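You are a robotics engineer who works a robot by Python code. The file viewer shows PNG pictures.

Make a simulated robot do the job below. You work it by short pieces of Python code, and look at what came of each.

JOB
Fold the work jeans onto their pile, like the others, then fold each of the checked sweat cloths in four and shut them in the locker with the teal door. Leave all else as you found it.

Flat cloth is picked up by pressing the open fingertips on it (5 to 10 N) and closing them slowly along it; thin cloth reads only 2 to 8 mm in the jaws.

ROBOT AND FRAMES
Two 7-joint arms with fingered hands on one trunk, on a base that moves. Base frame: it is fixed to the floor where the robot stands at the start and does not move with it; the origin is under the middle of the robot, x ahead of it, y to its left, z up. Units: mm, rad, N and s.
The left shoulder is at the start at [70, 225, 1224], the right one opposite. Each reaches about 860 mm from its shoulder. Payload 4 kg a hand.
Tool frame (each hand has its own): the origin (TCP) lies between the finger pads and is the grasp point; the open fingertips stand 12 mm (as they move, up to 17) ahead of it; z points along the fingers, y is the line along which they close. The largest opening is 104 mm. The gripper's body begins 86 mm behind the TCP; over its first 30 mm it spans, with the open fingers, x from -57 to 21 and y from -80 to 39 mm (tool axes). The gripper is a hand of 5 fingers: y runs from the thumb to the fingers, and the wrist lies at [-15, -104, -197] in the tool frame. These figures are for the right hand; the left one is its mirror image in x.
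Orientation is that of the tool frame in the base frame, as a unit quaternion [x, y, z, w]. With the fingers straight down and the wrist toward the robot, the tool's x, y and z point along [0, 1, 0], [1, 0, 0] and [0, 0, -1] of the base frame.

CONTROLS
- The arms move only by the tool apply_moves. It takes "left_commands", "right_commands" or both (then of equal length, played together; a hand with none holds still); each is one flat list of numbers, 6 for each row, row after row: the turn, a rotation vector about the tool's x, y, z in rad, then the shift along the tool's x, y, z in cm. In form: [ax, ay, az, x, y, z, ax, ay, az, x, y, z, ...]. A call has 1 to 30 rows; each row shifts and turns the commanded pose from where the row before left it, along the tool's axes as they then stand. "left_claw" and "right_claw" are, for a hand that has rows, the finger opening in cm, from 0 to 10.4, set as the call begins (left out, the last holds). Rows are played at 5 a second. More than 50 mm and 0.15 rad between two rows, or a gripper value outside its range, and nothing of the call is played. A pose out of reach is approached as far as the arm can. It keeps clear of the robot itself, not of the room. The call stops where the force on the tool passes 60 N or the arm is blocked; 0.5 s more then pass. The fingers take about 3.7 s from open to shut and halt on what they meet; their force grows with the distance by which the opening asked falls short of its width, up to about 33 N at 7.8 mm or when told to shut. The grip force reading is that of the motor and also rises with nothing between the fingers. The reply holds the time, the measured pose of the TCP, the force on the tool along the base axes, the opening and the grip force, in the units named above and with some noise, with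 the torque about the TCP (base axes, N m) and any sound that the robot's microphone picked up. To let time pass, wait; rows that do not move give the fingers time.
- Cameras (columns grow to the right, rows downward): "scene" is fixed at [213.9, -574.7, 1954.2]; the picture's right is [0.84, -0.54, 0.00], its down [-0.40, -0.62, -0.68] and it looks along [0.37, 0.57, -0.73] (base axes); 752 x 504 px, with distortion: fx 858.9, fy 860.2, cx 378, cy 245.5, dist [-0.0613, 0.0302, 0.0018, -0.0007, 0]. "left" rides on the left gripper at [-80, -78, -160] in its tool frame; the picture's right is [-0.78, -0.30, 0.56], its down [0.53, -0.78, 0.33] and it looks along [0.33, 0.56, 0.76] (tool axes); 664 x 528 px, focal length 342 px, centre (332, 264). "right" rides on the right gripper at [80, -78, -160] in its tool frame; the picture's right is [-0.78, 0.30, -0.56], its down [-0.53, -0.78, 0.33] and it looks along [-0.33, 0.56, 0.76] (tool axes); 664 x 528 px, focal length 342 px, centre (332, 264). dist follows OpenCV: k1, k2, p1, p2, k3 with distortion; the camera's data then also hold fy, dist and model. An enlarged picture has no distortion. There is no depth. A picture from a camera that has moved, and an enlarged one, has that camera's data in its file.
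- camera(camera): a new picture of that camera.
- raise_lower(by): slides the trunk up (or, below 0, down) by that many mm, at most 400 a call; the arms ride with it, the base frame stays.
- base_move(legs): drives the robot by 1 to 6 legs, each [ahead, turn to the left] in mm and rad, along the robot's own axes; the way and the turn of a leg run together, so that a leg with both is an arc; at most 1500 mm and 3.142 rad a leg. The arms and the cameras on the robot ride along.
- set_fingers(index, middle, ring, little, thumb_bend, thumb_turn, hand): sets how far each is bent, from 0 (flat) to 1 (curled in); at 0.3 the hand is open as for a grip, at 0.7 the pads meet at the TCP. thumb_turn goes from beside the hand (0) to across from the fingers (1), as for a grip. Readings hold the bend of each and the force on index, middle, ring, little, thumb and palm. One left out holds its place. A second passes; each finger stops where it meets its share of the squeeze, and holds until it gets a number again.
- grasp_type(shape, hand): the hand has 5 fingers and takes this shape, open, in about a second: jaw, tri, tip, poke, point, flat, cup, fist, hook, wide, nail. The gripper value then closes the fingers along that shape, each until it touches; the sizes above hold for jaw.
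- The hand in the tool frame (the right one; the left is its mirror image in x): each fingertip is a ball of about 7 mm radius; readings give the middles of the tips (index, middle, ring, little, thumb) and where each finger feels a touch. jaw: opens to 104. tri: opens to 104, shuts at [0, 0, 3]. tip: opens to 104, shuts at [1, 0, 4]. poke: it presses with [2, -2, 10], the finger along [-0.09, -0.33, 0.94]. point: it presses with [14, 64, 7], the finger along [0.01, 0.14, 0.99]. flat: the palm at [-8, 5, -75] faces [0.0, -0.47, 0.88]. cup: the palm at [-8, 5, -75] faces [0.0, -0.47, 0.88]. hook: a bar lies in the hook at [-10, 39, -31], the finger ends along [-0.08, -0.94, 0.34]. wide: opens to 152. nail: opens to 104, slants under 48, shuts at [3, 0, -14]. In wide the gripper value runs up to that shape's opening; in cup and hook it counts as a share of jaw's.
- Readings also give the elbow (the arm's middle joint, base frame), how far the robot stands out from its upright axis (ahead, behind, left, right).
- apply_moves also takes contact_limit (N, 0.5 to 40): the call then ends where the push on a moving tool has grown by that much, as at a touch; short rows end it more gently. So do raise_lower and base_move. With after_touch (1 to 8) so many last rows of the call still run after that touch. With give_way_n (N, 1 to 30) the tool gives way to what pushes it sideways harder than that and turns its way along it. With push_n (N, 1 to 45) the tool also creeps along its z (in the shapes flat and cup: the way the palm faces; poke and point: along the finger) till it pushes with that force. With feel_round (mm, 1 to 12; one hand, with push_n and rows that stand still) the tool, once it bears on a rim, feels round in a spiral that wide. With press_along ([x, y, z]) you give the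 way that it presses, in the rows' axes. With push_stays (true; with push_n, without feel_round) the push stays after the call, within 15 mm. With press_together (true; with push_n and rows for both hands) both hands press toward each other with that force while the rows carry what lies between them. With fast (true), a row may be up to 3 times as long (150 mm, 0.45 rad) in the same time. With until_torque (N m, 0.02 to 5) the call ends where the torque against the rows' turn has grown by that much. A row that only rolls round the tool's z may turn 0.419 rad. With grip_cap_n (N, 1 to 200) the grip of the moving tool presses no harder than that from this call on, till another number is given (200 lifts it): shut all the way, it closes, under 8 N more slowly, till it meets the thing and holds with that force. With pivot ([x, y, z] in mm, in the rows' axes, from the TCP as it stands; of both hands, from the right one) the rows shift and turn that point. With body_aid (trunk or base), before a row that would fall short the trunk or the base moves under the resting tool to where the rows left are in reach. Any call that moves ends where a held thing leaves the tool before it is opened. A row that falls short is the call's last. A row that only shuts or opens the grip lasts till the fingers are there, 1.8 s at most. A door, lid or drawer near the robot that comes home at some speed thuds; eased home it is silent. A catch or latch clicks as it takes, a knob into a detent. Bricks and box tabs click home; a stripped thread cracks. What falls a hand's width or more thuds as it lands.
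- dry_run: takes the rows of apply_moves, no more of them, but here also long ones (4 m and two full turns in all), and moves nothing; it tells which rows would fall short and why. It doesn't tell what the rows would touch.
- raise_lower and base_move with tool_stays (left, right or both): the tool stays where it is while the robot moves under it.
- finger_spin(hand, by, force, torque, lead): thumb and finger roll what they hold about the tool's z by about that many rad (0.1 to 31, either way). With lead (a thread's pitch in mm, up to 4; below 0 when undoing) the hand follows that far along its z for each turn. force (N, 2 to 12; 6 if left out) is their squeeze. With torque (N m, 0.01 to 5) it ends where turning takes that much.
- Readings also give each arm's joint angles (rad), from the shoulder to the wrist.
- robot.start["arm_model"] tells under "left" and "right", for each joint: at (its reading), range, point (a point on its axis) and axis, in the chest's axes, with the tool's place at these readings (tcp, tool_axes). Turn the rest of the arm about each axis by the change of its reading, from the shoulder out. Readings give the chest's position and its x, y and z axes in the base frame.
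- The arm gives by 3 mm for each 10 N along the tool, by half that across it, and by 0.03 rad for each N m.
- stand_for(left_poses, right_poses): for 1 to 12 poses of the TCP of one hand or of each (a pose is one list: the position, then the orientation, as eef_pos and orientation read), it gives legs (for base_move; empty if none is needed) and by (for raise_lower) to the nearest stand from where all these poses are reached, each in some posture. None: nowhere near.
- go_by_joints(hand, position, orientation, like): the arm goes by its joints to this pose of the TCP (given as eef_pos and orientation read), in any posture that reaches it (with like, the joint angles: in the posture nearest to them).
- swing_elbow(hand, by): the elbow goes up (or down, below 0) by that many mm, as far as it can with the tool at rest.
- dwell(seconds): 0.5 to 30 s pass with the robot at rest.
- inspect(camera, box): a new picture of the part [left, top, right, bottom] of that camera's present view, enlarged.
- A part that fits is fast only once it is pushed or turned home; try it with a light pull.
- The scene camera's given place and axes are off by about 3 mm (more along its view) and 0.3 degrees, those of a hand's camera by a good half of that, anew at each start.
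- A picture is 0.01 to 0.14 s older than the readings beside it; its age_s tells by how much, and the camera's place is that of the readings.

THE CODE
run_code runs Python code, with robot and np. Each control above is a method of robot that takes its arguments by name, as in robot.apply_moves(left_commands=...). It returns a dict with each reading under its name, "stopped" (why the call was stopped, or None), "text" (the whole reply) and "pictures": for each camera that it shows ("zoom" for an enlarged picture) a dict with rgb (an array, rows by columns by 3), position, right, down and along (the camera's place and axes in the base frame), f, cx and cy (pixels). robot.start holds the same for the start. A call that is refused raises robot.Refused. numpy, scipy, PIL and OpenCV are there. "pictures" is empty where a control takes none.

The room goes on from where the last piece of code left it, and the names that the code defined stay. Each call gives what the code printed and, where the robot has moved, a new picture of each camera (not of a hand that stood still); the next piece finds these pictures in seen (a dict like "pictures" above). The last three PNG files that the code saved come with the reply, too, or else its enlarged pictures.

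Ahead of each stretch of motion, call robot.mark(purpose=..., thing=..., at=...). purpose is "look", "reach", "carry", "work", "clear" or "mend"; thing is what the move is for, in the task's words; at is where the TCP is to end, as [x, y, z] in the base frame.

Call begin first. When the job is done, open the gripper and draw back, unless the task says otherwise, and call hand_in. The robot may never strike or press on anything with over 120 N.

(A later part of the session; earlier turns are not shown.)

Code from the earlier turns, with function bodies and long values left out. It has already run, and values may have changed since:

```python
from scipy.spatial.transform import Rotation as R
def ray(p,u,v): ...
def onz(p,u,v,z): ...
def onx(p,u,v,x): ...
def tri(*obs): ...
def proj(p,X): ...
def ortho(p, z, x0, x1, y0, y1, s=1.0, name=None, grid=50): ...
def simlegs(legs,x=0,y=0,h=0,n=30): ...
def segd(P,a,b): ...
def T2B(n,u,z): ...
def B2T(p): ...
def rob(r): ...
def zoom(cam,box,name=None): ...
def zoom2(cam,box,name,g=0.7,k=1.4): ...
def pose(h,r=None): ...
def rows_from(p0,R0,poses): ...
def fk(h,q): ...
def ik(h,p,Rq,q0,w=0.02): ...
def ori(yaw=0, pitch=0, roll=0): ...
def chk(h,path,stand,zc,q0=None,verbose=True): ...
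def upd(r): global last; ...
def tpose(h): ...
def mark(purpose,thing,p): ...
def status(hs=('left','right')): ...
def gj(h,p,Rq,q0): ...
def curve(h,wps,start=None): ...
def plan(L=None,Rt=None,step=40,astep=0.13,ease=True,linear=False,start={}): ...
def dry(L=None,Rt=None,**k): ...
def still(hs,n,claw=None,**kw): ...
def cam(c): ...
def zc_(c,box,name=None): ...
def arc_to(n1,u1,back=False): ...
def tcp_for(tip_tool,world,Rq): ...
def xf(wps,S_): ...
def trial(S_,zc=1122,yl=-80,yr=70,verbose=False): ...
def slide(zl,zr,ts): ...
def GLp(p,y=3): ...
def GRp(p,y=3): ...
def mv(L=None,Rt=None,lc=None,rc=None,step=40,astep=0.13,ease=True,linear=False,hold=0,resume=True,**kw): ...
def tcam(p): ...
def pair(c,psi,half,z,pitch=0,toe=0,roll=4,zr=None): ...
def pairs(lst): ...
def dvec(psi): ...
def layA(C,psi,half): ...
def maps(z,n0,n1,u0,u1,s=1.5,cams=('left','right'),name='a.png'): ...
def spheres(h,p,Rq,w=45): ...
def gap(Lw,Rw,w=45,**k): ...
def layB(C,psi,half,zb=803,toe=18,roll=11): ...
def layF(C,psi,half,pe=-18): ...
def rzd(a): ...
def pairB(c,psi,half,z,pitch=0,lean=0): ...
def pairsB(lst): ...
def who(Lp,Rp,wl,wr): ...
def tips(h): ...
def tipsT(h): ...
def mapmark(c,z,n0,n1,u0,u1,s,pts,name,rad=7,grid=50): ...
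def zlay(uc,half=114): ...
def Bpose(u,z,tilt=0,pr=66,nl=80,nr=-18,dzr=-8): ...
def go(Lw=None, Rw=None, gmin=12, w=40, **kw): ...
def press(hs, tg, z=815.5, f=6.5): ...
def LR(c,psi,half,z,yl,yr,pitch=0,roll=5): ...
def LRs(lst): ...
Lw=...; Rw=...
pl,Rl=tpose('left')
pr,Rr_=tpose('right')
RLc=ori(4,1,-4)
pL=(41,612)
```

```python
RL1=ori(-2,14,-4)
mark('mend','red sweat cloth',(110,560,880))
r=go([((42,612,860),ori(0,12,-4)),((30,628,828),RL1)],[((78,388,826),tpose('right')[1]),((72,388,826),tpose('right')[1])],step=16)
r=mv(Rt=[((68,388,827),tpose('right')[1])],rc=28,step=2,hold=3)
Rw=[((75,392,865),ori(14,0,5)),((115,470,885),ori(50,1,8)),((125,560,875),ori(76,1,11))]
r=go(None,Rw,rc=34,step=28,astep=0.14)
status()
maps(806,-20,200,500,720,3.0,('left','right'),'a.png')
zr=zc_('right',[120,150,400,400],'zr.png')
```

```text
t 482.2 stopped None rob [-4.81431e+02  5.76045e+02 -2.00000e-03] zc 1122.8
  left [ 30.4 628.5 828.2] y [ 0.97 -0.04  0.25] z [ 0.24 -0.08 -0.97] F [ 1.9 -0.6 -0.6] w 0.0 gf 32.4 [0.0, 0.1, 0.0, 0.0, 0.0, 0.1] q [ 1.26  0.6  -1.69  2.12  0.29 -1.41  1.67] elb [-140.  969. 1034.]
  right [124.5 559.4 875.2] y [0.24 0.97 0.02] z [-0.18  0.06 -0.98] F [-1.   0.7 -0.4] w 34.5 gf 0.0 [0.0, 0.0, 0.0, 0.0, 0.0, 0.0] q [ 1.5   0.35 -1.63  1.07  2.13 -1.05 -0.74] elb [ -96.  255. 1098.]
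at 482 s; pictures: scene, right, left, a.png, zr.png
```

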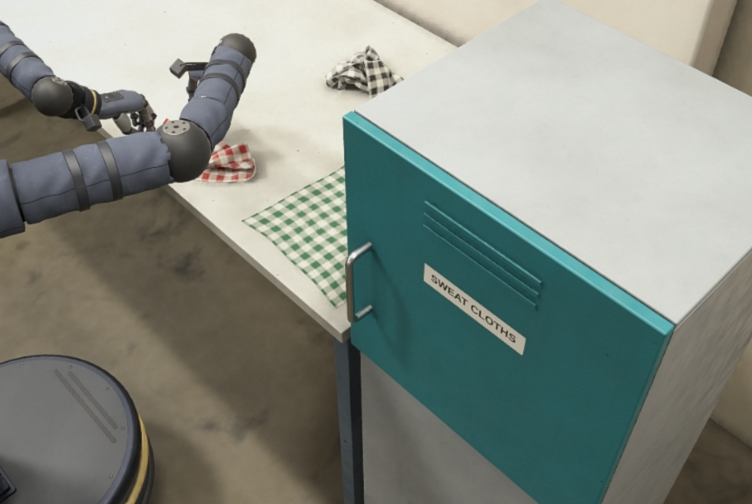

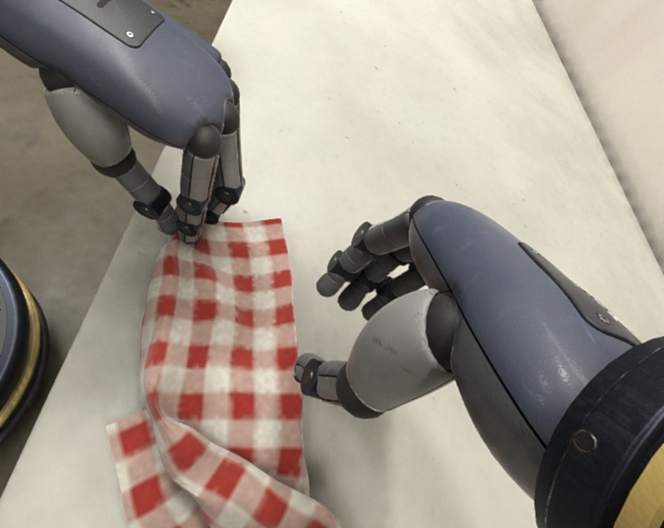

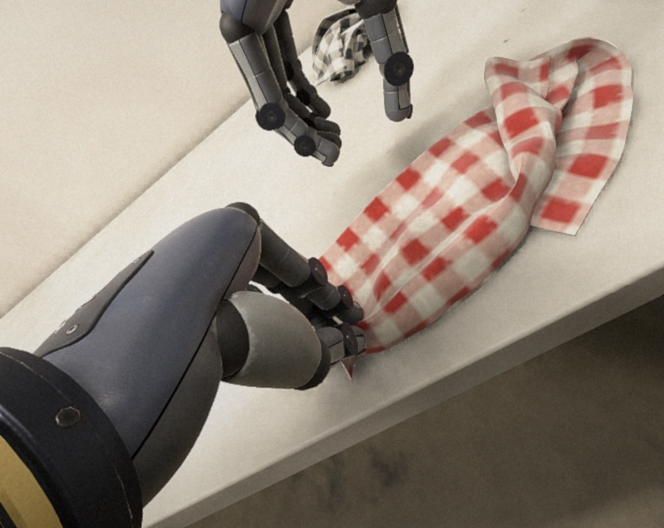

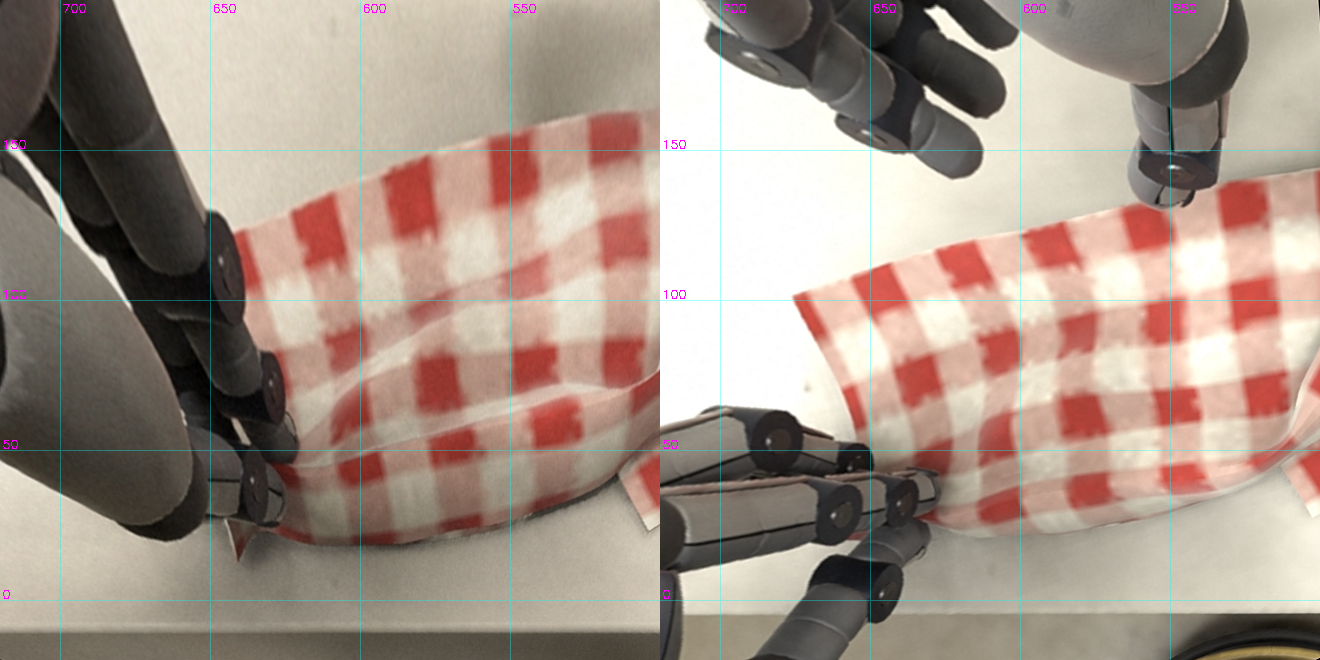

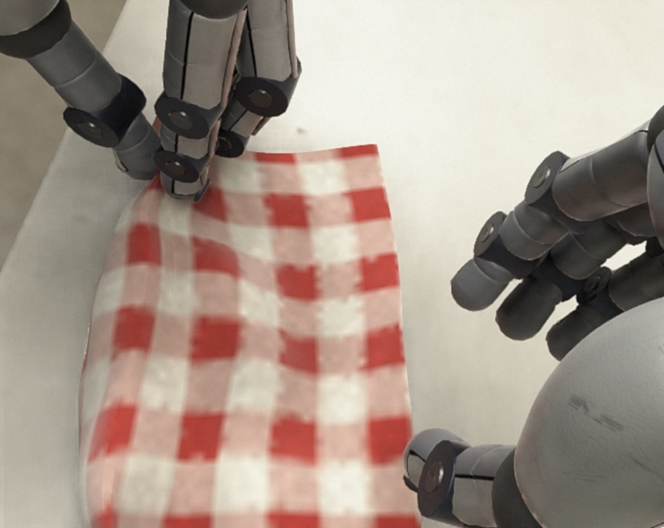

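```python
RRs=ori(88,1,9);pR=(93,620)
mark('reach','red sweat cloth',(*pR,813))
r=go(None,[((100,605,858),ori(84,1,10)),((*pR,838),RRs)],rc=36,step=18,gmin=8,w=20)
r=press(['right'],{'right':(pR,RRs)})
z0=zc_('right',[170,200,450,430],'z0.png')
r=still(['right'],8,claw=0,push_n=6.5)
status()
z1=zc_('right',[170,200,450,430],'z1.png');z2=zc_('left',[260,180,520,420],'z2.png')
```

```text
t 489.3 stopped None rob [-4.81431e+02  5.76045e+02 -2.00000e-03] zc 1122.4
  left [ 29.9 628.5 828.5] y [ 0.97 -0.04  0.25] z [ 0.24 -0.08 -0.97] F [ 2.6 -0.8 -1.1] w 0.0 gf 33.0 [0.0, 0.0, 0.0, 0.0, 0.0, 0.0] q [ 1.26  0.6  -1.69  2.12  0.29 -1.41  1.67] elb [-140.  969. 1033.]
  right [ 92.3 620.8 813.1] y [0.03 1.   0.02] z [-0.16  0.03 -0.99] F [0.2 1.5 6.7] w 0.0 gf 32.7 [0.0, 0.0, 0.0, 0.0, 0.1, 0.1] q [ 1.4   0.2  -1.66  0.99  2.13 -1.03 -0.92] elb [ -89.  306. 1064.]
at 489 s; pictures: scene, right, z0.png, z1.png, z2.png
```

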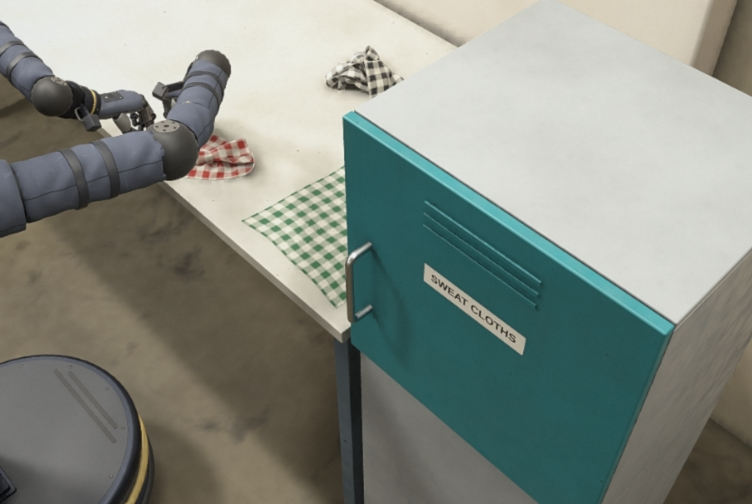

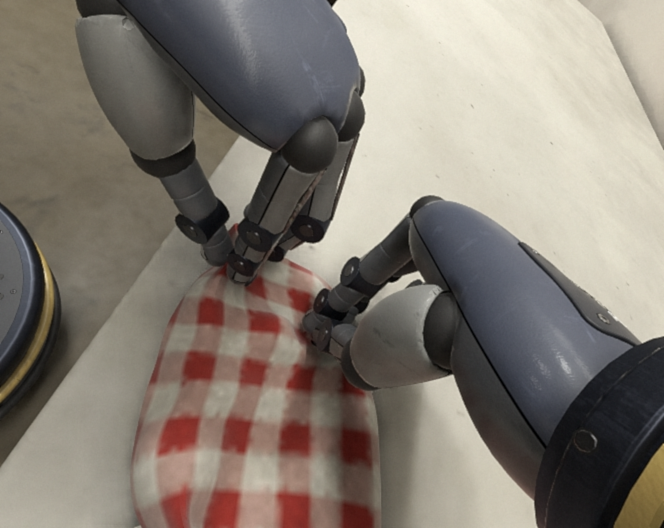

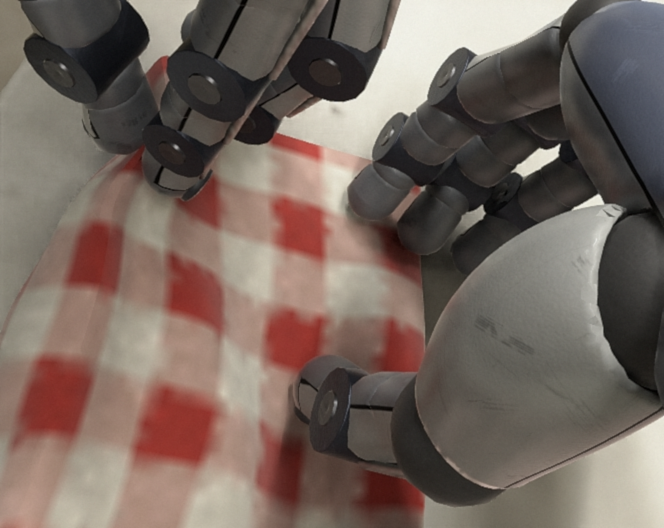

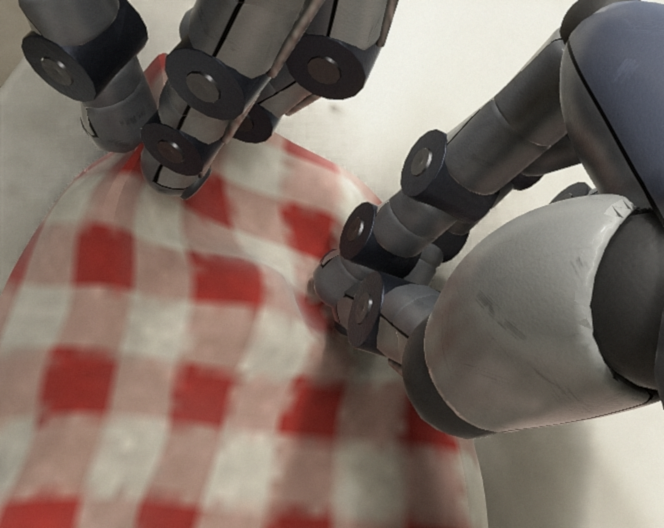

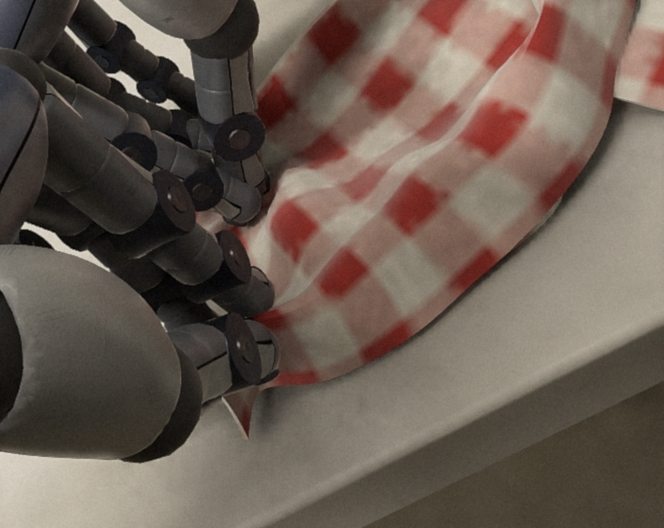

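```python
RLa,RRa=RL1,RRs
def pairZ(c,psi,half,z,pitch=0):
    # psi=90: as pinched (stub toward +u); left hand on the free-edge side
    c=np.array(c,float);l=dvec(psi+90);G=rzd(psi)*R.from_euler('y',-pitch,degrees=True)*rzd(-90)
    return ((*(c+half*l),z),G*RLa),((*(c-half*l),z),G*RRa)
def pairsZ(lst):
    a=[pairZ(*x) for x in lst];return [x[0] for x in a],[x[1] for x in a]
Lw,Rw=pairsZ([((61,622),84,31.5,872,0)])
mark('work','red sweat cloth',Rw[-1][0])
r=go(Lw,Rw,step=14,gmin=8,w=0)
status()
z1=zc_('right',[130,200,450,460],'z1.png');z2=zc_('left',[260,180,520,420],'z2.png')
```

```text
t 491.0 stopped None rob [-4.81431e+02  5.76045e+02 -2.00000e-03] zc 1123.9
  left [ 30.1 625.4 872.1] y [ 0.96 -0.14  0.24] z [ 0.23 -0.1  -0.97] F [ 1.5 -1.2 -3. ] w 0.0 gf 32.9 [0.0, 0.1, 0.0, 0.0, 0.1, 0.0] q [ 1.36  0.64 -1.65  2.17  0.43 -1.35  1.56] elb [-139.  983. 1064.]
  right [ 91.2 619.  867.5] y [0.14 0.99 0.01] z [-0.16  0.04 -0.99] F [-1.2  1.1 -1.5] w 0.0 gf 32.8 [0.0, 0.0, 0.0, 0.0, 0.0, 0.1] q [ 1.5   0.27 -1.66  1.14  2.1  -0.99 -0.7 ] elb [ -89.  282. 1099.]
at 491 s; pictures: scene, right, left, z1.png, z2.png
```

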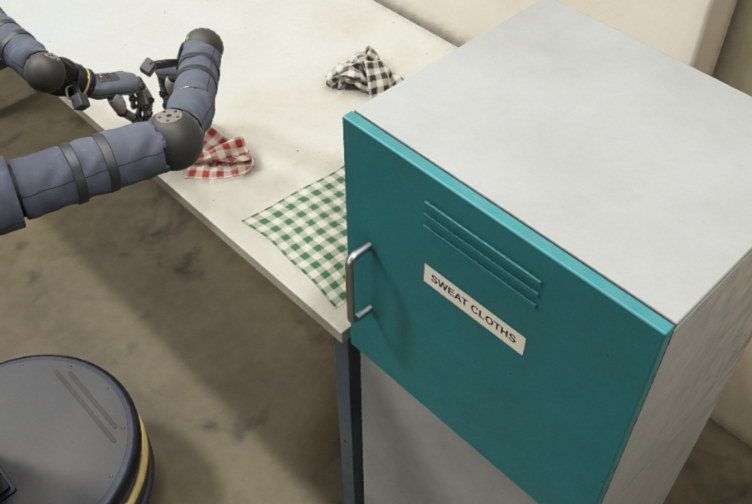

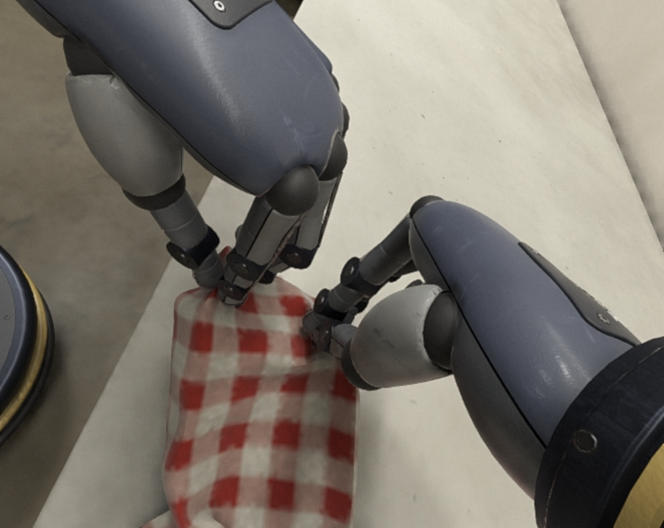

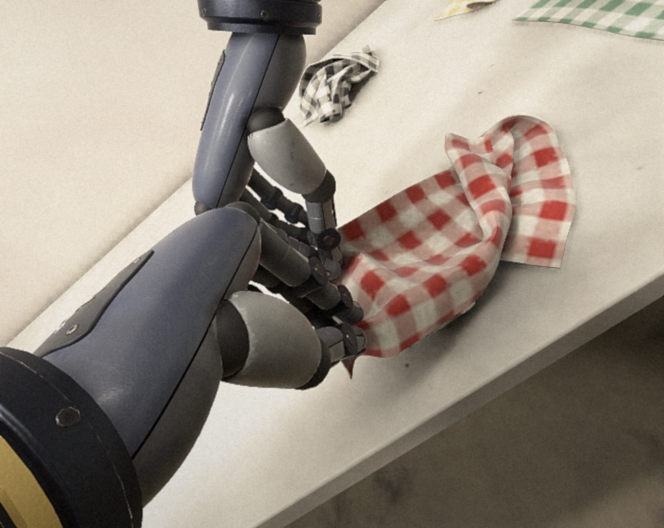

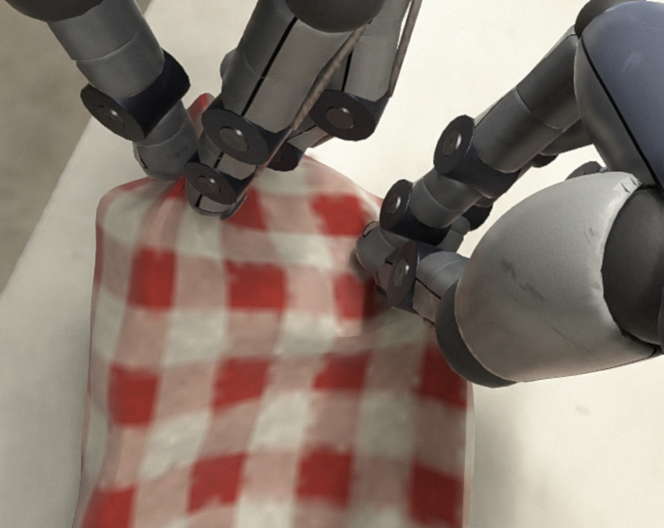

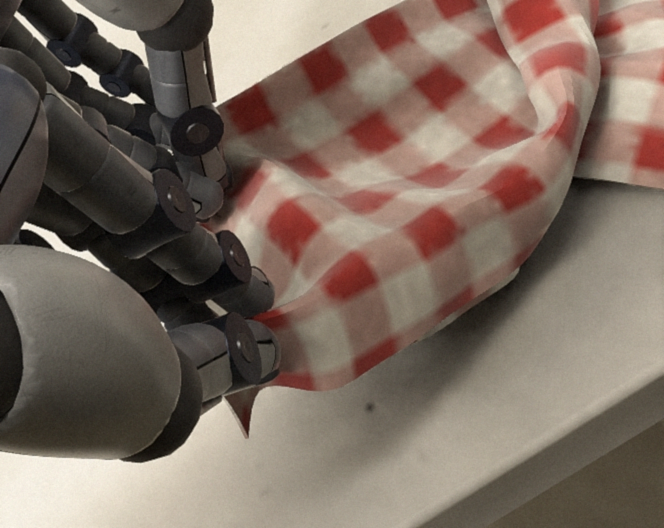

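```python
Lw,Rw=pairsZ([((70,630),65,32,960,0),((90,660),30,32.5,1050,0),((105,690),0,32.5,1085,0)])
mark('work','red sweat cloth',Rw[-1][0])
r=go(Lw,Rw,step=26,astep=0.11,gmin=8,w=0)
status()
zs=zc_('scene',[60,0,260,180],'zs.png')
```

```text
t 494.5 stopped None rob [-4.81431e+02  5.76045e+02 -2.00000e-03] zc 1123.3
  left [ 105.4  722.7 1084.9] y [-0.03 -0.97  0.24] z [-0.08 -0.24 -0.97] F [ 0.6 -4.9 -1. ] w 0.0 gf 32.9 [0.1, 0.0, 0.0, 0.0, 0.0, 0.0] q [ 1.65  0.63 -1.27  1.09  2.29 -1.53 -1.01] elb [-133.  980. 1150.]
  right [ 105.2  658.2 1085.8] y [ 1.   -0.04  0.02] z [ 0.03  0.15 -0.99] F [-0.2  2.3 -1.9] w 0.0 gf 33.3 [0.0, 0.0, 0.1, 0.0, 0.0, 0.1] q [ 2.27  0.06 -2.04  1.43  1.7  -1.02  1.46] elb [-153.  350. 1330.]
at 495 s; pictures: scene, right, left, zs.png
```

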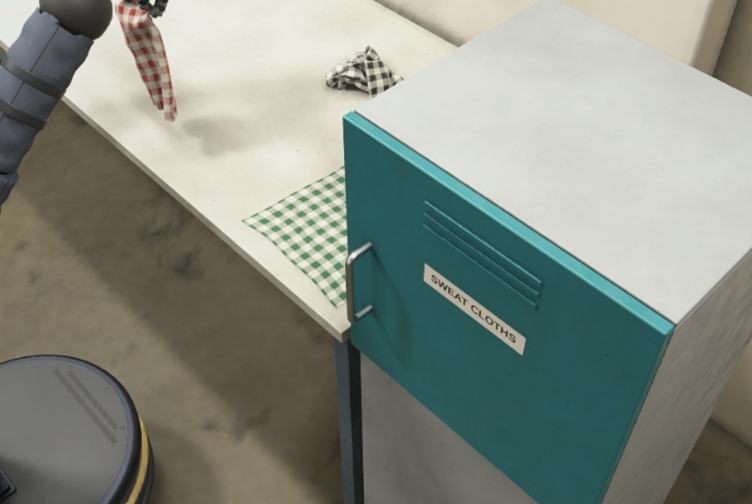

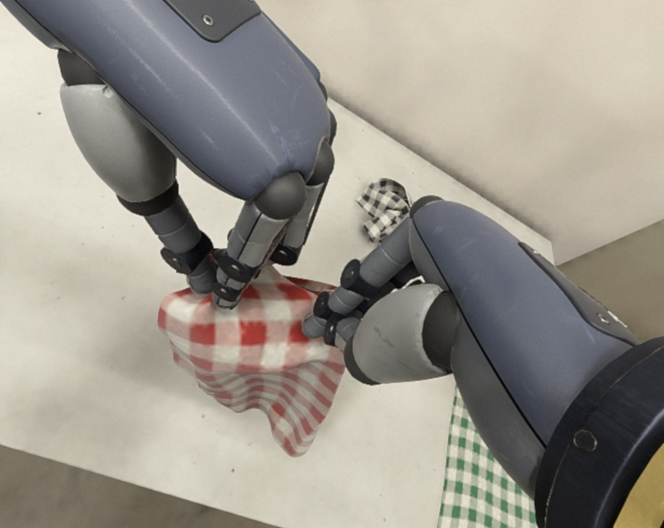

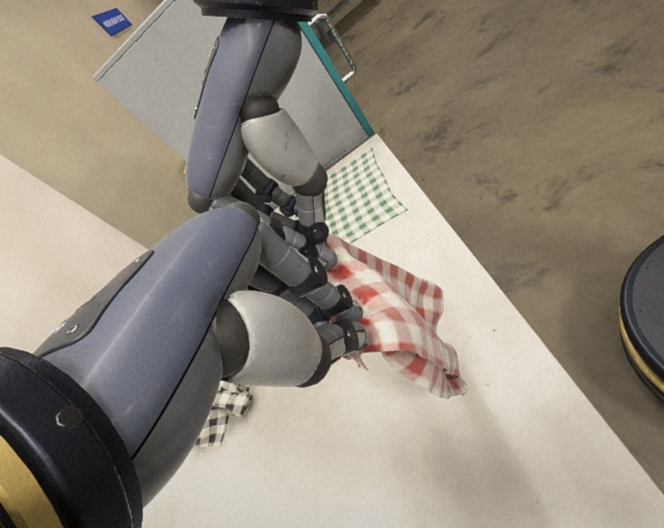

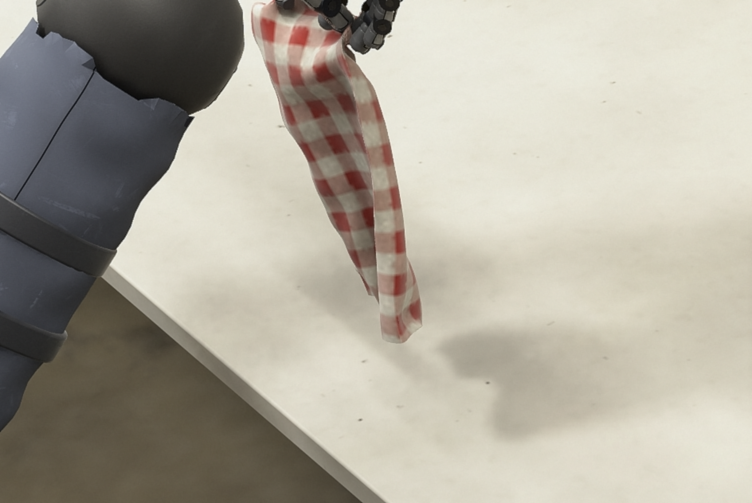

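```python
zs=zc_('scene',[110,30,210,130],'zs.png');zr=zc_('right',[150,300,360,470],'zr.png');zl=zc_('left',[330,240,500,410],'zl.png')
```

```text
at 496 s; pictures: zs.png, zr.png, zl.png
```

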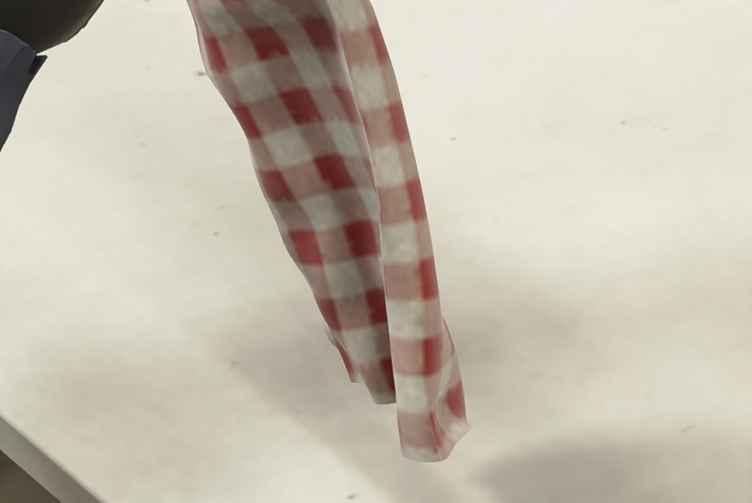

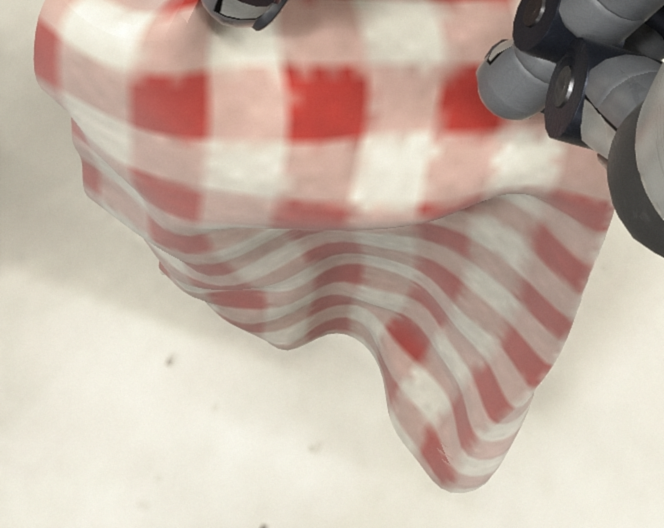

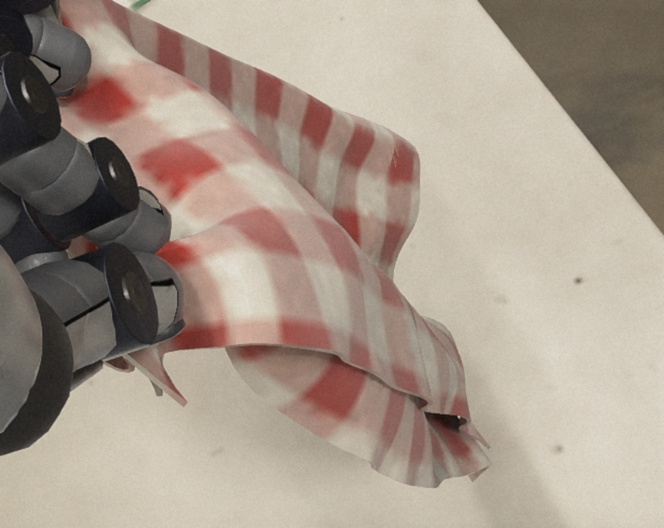

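```python
Lw,Rw=pairsZ([((160,690),0,32.5,1066,0),((125,690),0,32.5,1015,0),((40,690),0,32.5,955,0),((-80,690),0,32.5,915,0)])
mark('work','red sweat cloth',Rw[-1][0])
r=go(Lw,Rw,step=24,gmin=8,w=0)
status()
maps(806,-60,200,560,820,2.5,('left','right','scene'),'a.png')
```

```text
t 499.2 stopped None rob [-4.81431e+02  5.76045e+02 -2.00000e-03] zc 1123.7
  left [-79.1 722.6 914.2] y [-0.03 -0.97  0.25] z [-0.07 -0.24 -0.97] F [ 0.7 -1.8  0.6] w 0.0 gf 33.0 [0.0, 0.1, 0.1, 0.0, 0.0, 0.0] q [ 1.27  1.15 -1.36  2.03  2.17 -1.   -0.96] elb [-262. 1094. 1083.]
  right [-80.4 656.8 914.6] y [ 1.   -0.03  0.02] z [ 0.02  0.15 -0.99] F [ 0.1  2.6 -1.8] w 0.0 gf 33.2 [0.0, 0.0, 0.0, 0.0, 0.0, 0.0] q [ 2.07  0.01 -2.    2.13  1.12 -1.23  2.35] elb [-117.  365. 1274.]
at 500 s; pictures: scene, right, left, a.png
```

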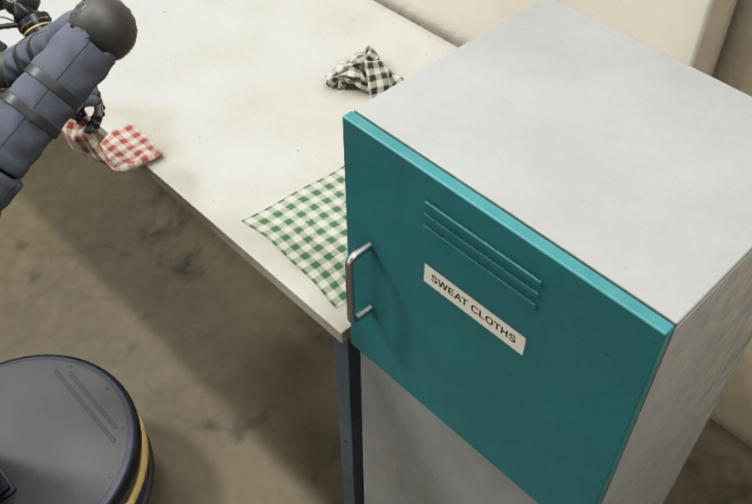

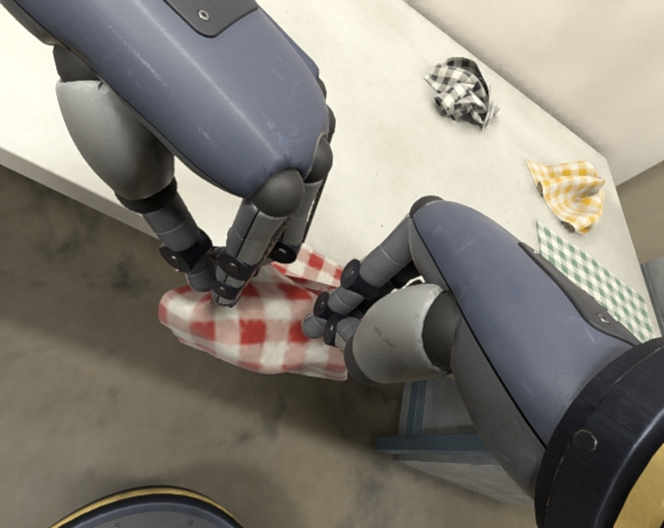

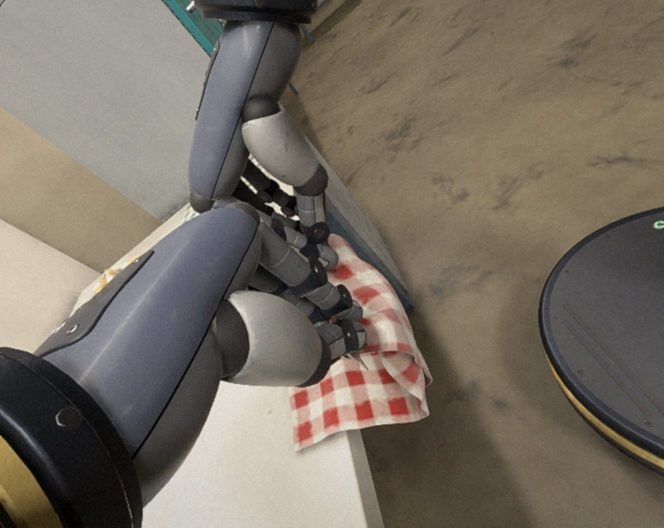

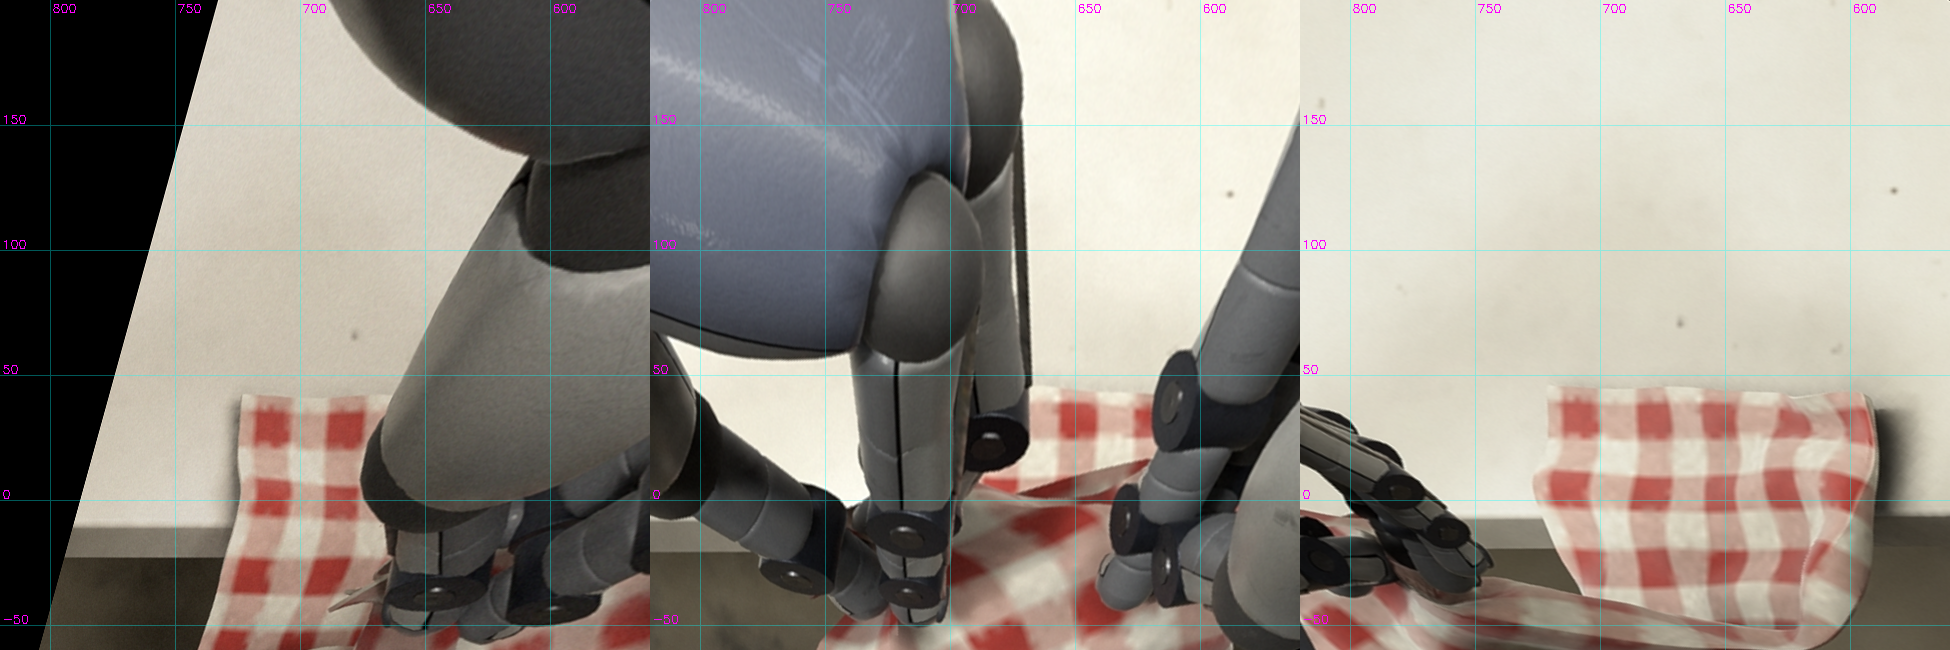

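```python
Lw,Rw=pairsZ([((-20,690),0,32.5,985,0),((80,690),0,32.5,1055,0),((175,690),0,32.5,1068,0)])
mark('mend','red sweat cloth',(-10,657,940))
r=go(Lw,Rw,step=28,gmin=8,w=0)
Lw,Rw=pairsZ([((140,690),0,32.5,1022,0),((70,690),0,32.5,972,0),((-8,690),0,32.5,940,0)])
r=go(Lw,Rw,step=17,gmin=8,w=0)
status()
maps(806,-60,200,560,820,2.5,('left','right','scene'),'a.png')
```

```text
t 506.5 stopped None rob [-4.81431e+02  5.76045e+02 -2.00000e-03] zc 1123.2
  left [ -9.  722.1 939.4] y [-0.04 -0.97  0.24] z [-0.08 -0.24 -0.97] F [ 2.2 -2.2  0.7] w 0.0 gf 32.9 [0.1, 0.0, 0.1, 0.1, 0.0, 0.0] q [ 1.35  0.99 -1.33  1.75  2.22 -1.14 -1.  ] elb [-215. 1066. 1084.]
  right [ -7.5 657.1 939.3] y [ 1.   -0.04  0.01] z [ 0.02  0.16 -0.99] F [ 0.2  1.6 -1.4] w 0.0 gf 32.9 [0.0, 0.0, 0.1, 0.0, 0.0, 0.1] q [ 2.05  0.1  -2.    1.94  1.18 -1.14  2.08] elb [-115.  337. 1269.]
at 507 s; pictures: scene, right, left, a.png
```

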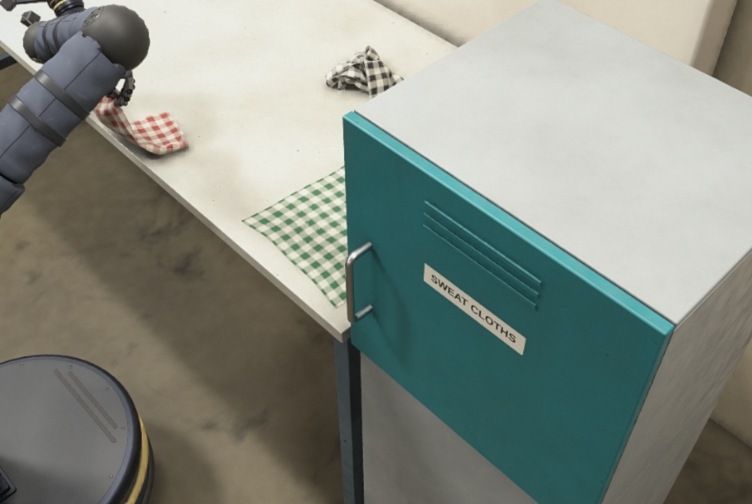

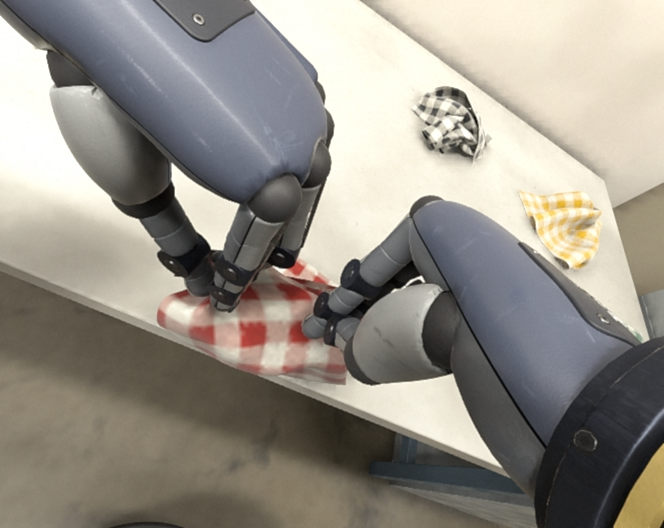

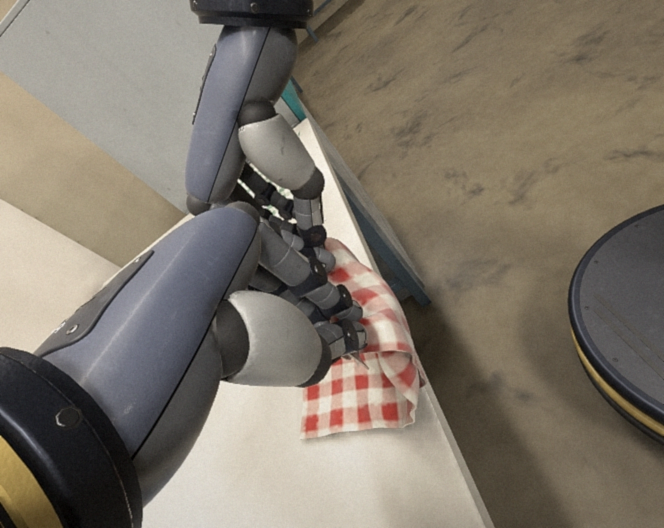

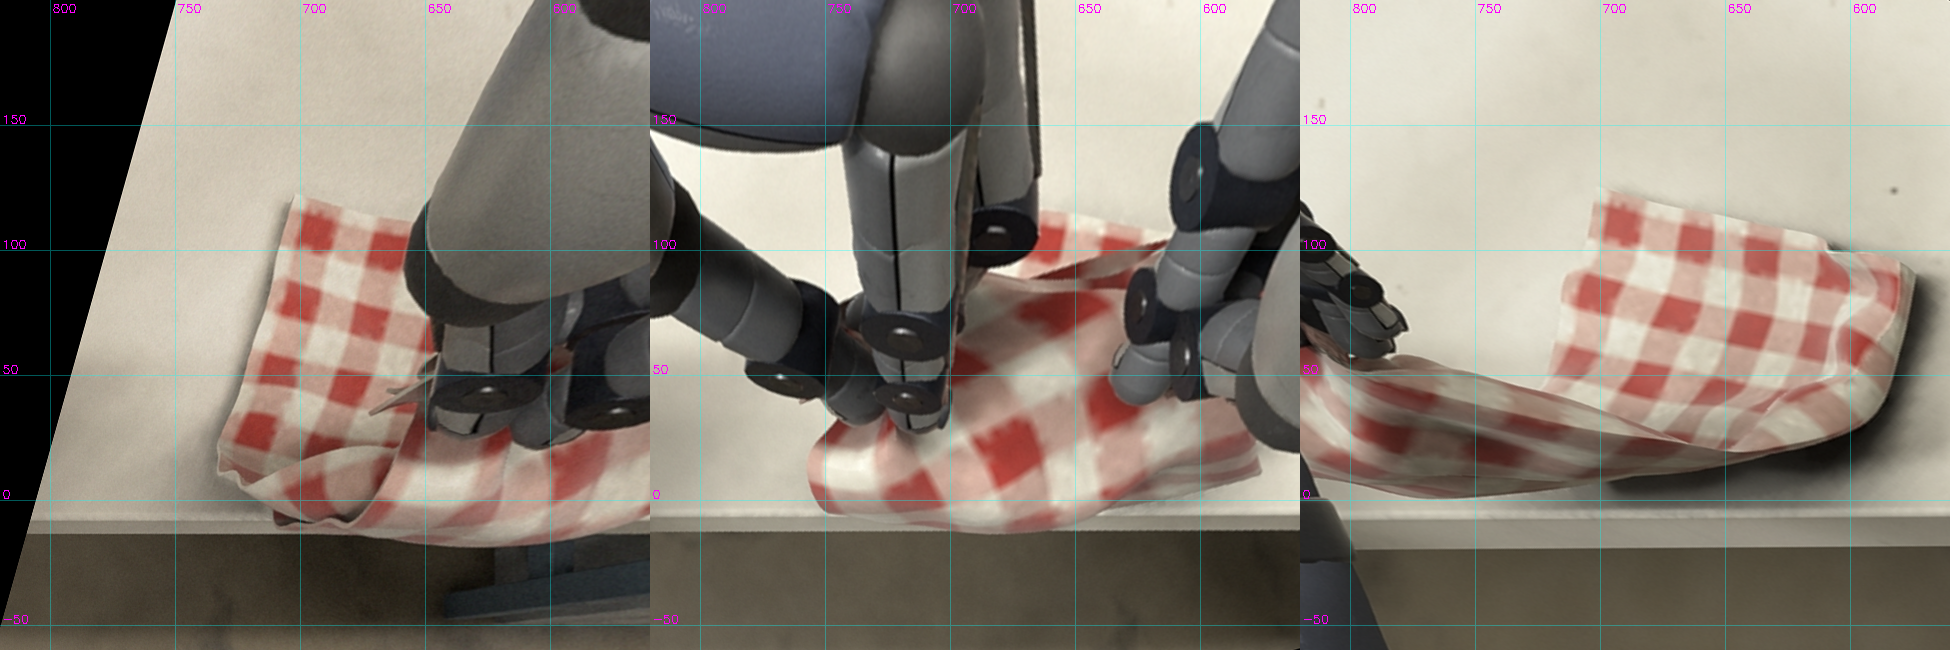

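```python
Lw,Rw=pairsZ([((-20,665),0,32.5,940,0),((-32,645),0,32.5,940,0)])
mark('work','red sweat cloth',Rw[-1][0])
r=go(Lw,Rw,step=9,gmin=8,w=0)
status()
maps(806,-60,200,520,780,2.5,('left','right','scene'),'a.png')
```

```text
t 508.4 stopped None rob [-4.81431e+02  5.76045e+02 -2.00000e-03] zc 1123.1
  left [-31.3 677.1 940.8] y [-0.03 -0.97  0.24] z [-0.08 -0.24 -0.97] F [ 1.6 -2.3  1.9] w 0.0 gf 33.5 [0.0, 0.1, 0.0, 0.1, 0.1, 0.0] q [ 1.35  0.95 -1.34  1.87  2.14 -1.04 -0.84] elb [-204. 1056. 1082.]
  right [-32.4 612.  940.1] y [ 1.   -0.03  0.02] z [ 0.03  0.15 -0.99] F [-0.2  3.3 -0.4] w 0.0 gf 33.3 [0.0, 0.0, 0.0, 0.1, 0.0, 0.0] q [ 2.09  0.21 -2.02  2.12  1.13 -1.16  2.14] elb [-124.  298. 1279.]
at 508 s; pictures: scene, right, left, a.png
```

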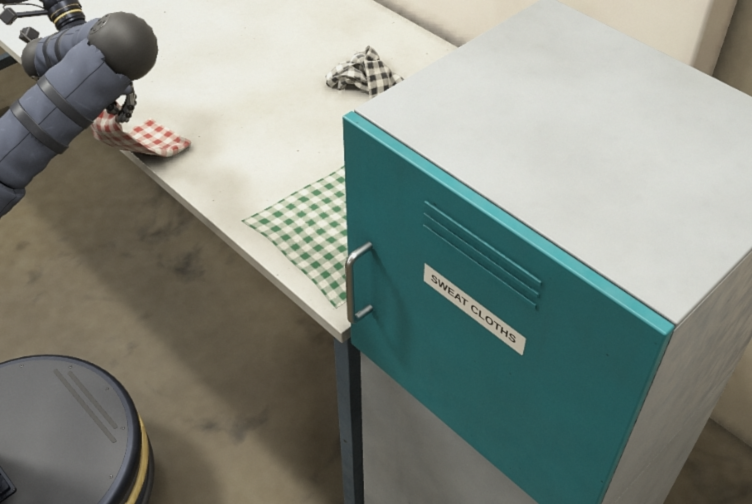

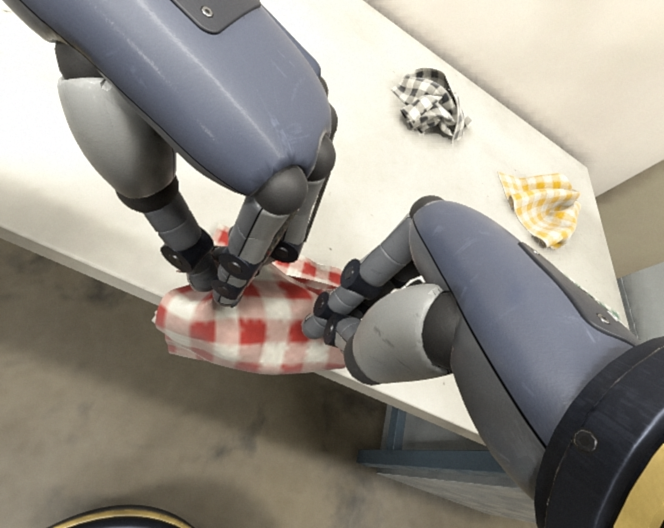

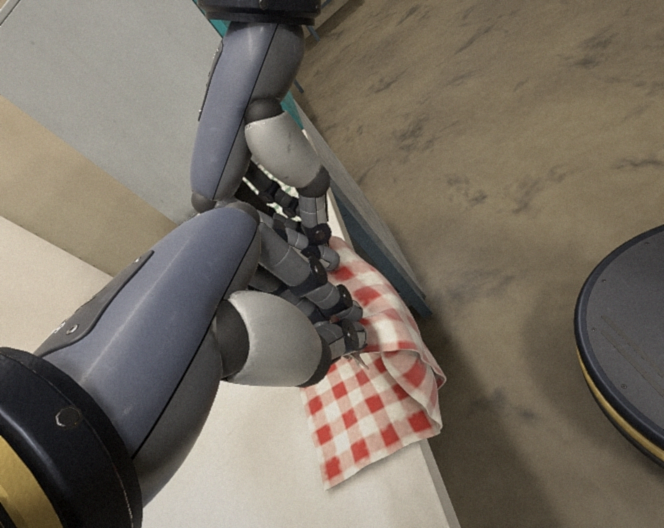

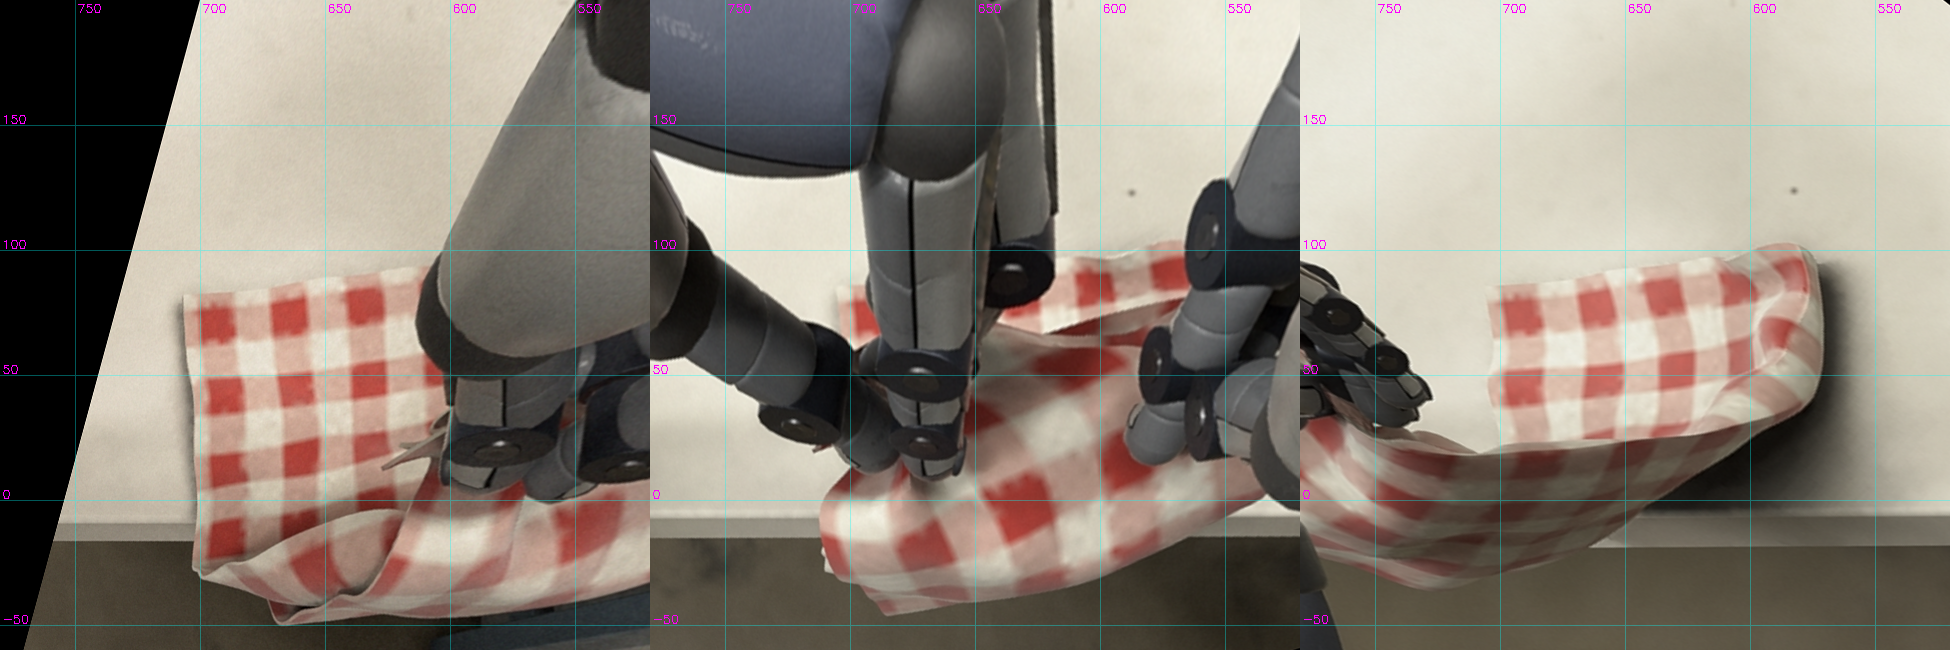

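```python
Lw,Rw=pairsZ([((12,642),1,32.5,922,0),((45,638),2,32.5,878,0),((60,636),3,32.5,832,0)])
mark('work','red sweat cloth',Rw[-1][0])
r=go(Lw,Rw,step=16,gmin=8,w=0)
status()
maps(810,-70,150,520,760,2.5,('left','right','scene'),'a.png')
zs=zc_('scene',[100,100,220,190],'zs.png')
```

```text
t 511.1 stopped None rob [-4.81431e+02  5.76045e+02 -2.00000e-03] zc 1123.0
  left [ 57.8 669.1 832.3] y [ 0.01 -0.97  0.24] z [-0.07 -0.24 -0.97] F [ 2.  -1.1  4. ] w 0.0 gf 33.0 [0.0, 0.1, 0.1, 0.1, 0.0, 0.0] q [ 1.2   0.71 -1.38  1.42  2.13 -1.02 -1.13] elb [-163. 1001. 1032.]
  right [ 61.9 604.5 832. ] y [1.   0.02 0.02] z [ 0.01  0.16 -0.99] F [-1.6  2.2 -1.1] w 0.0 gf 33.3 [0.0, 0.0, 0.1, 0.0, 0.1, 0.0] q [ 1.78  0.23 -2.13  1.79  0.87 -0.96  1.96] elb [ -91.  293. 1180.]
at 511 s; pictures: scene, right, left, a.png, zs.png
```

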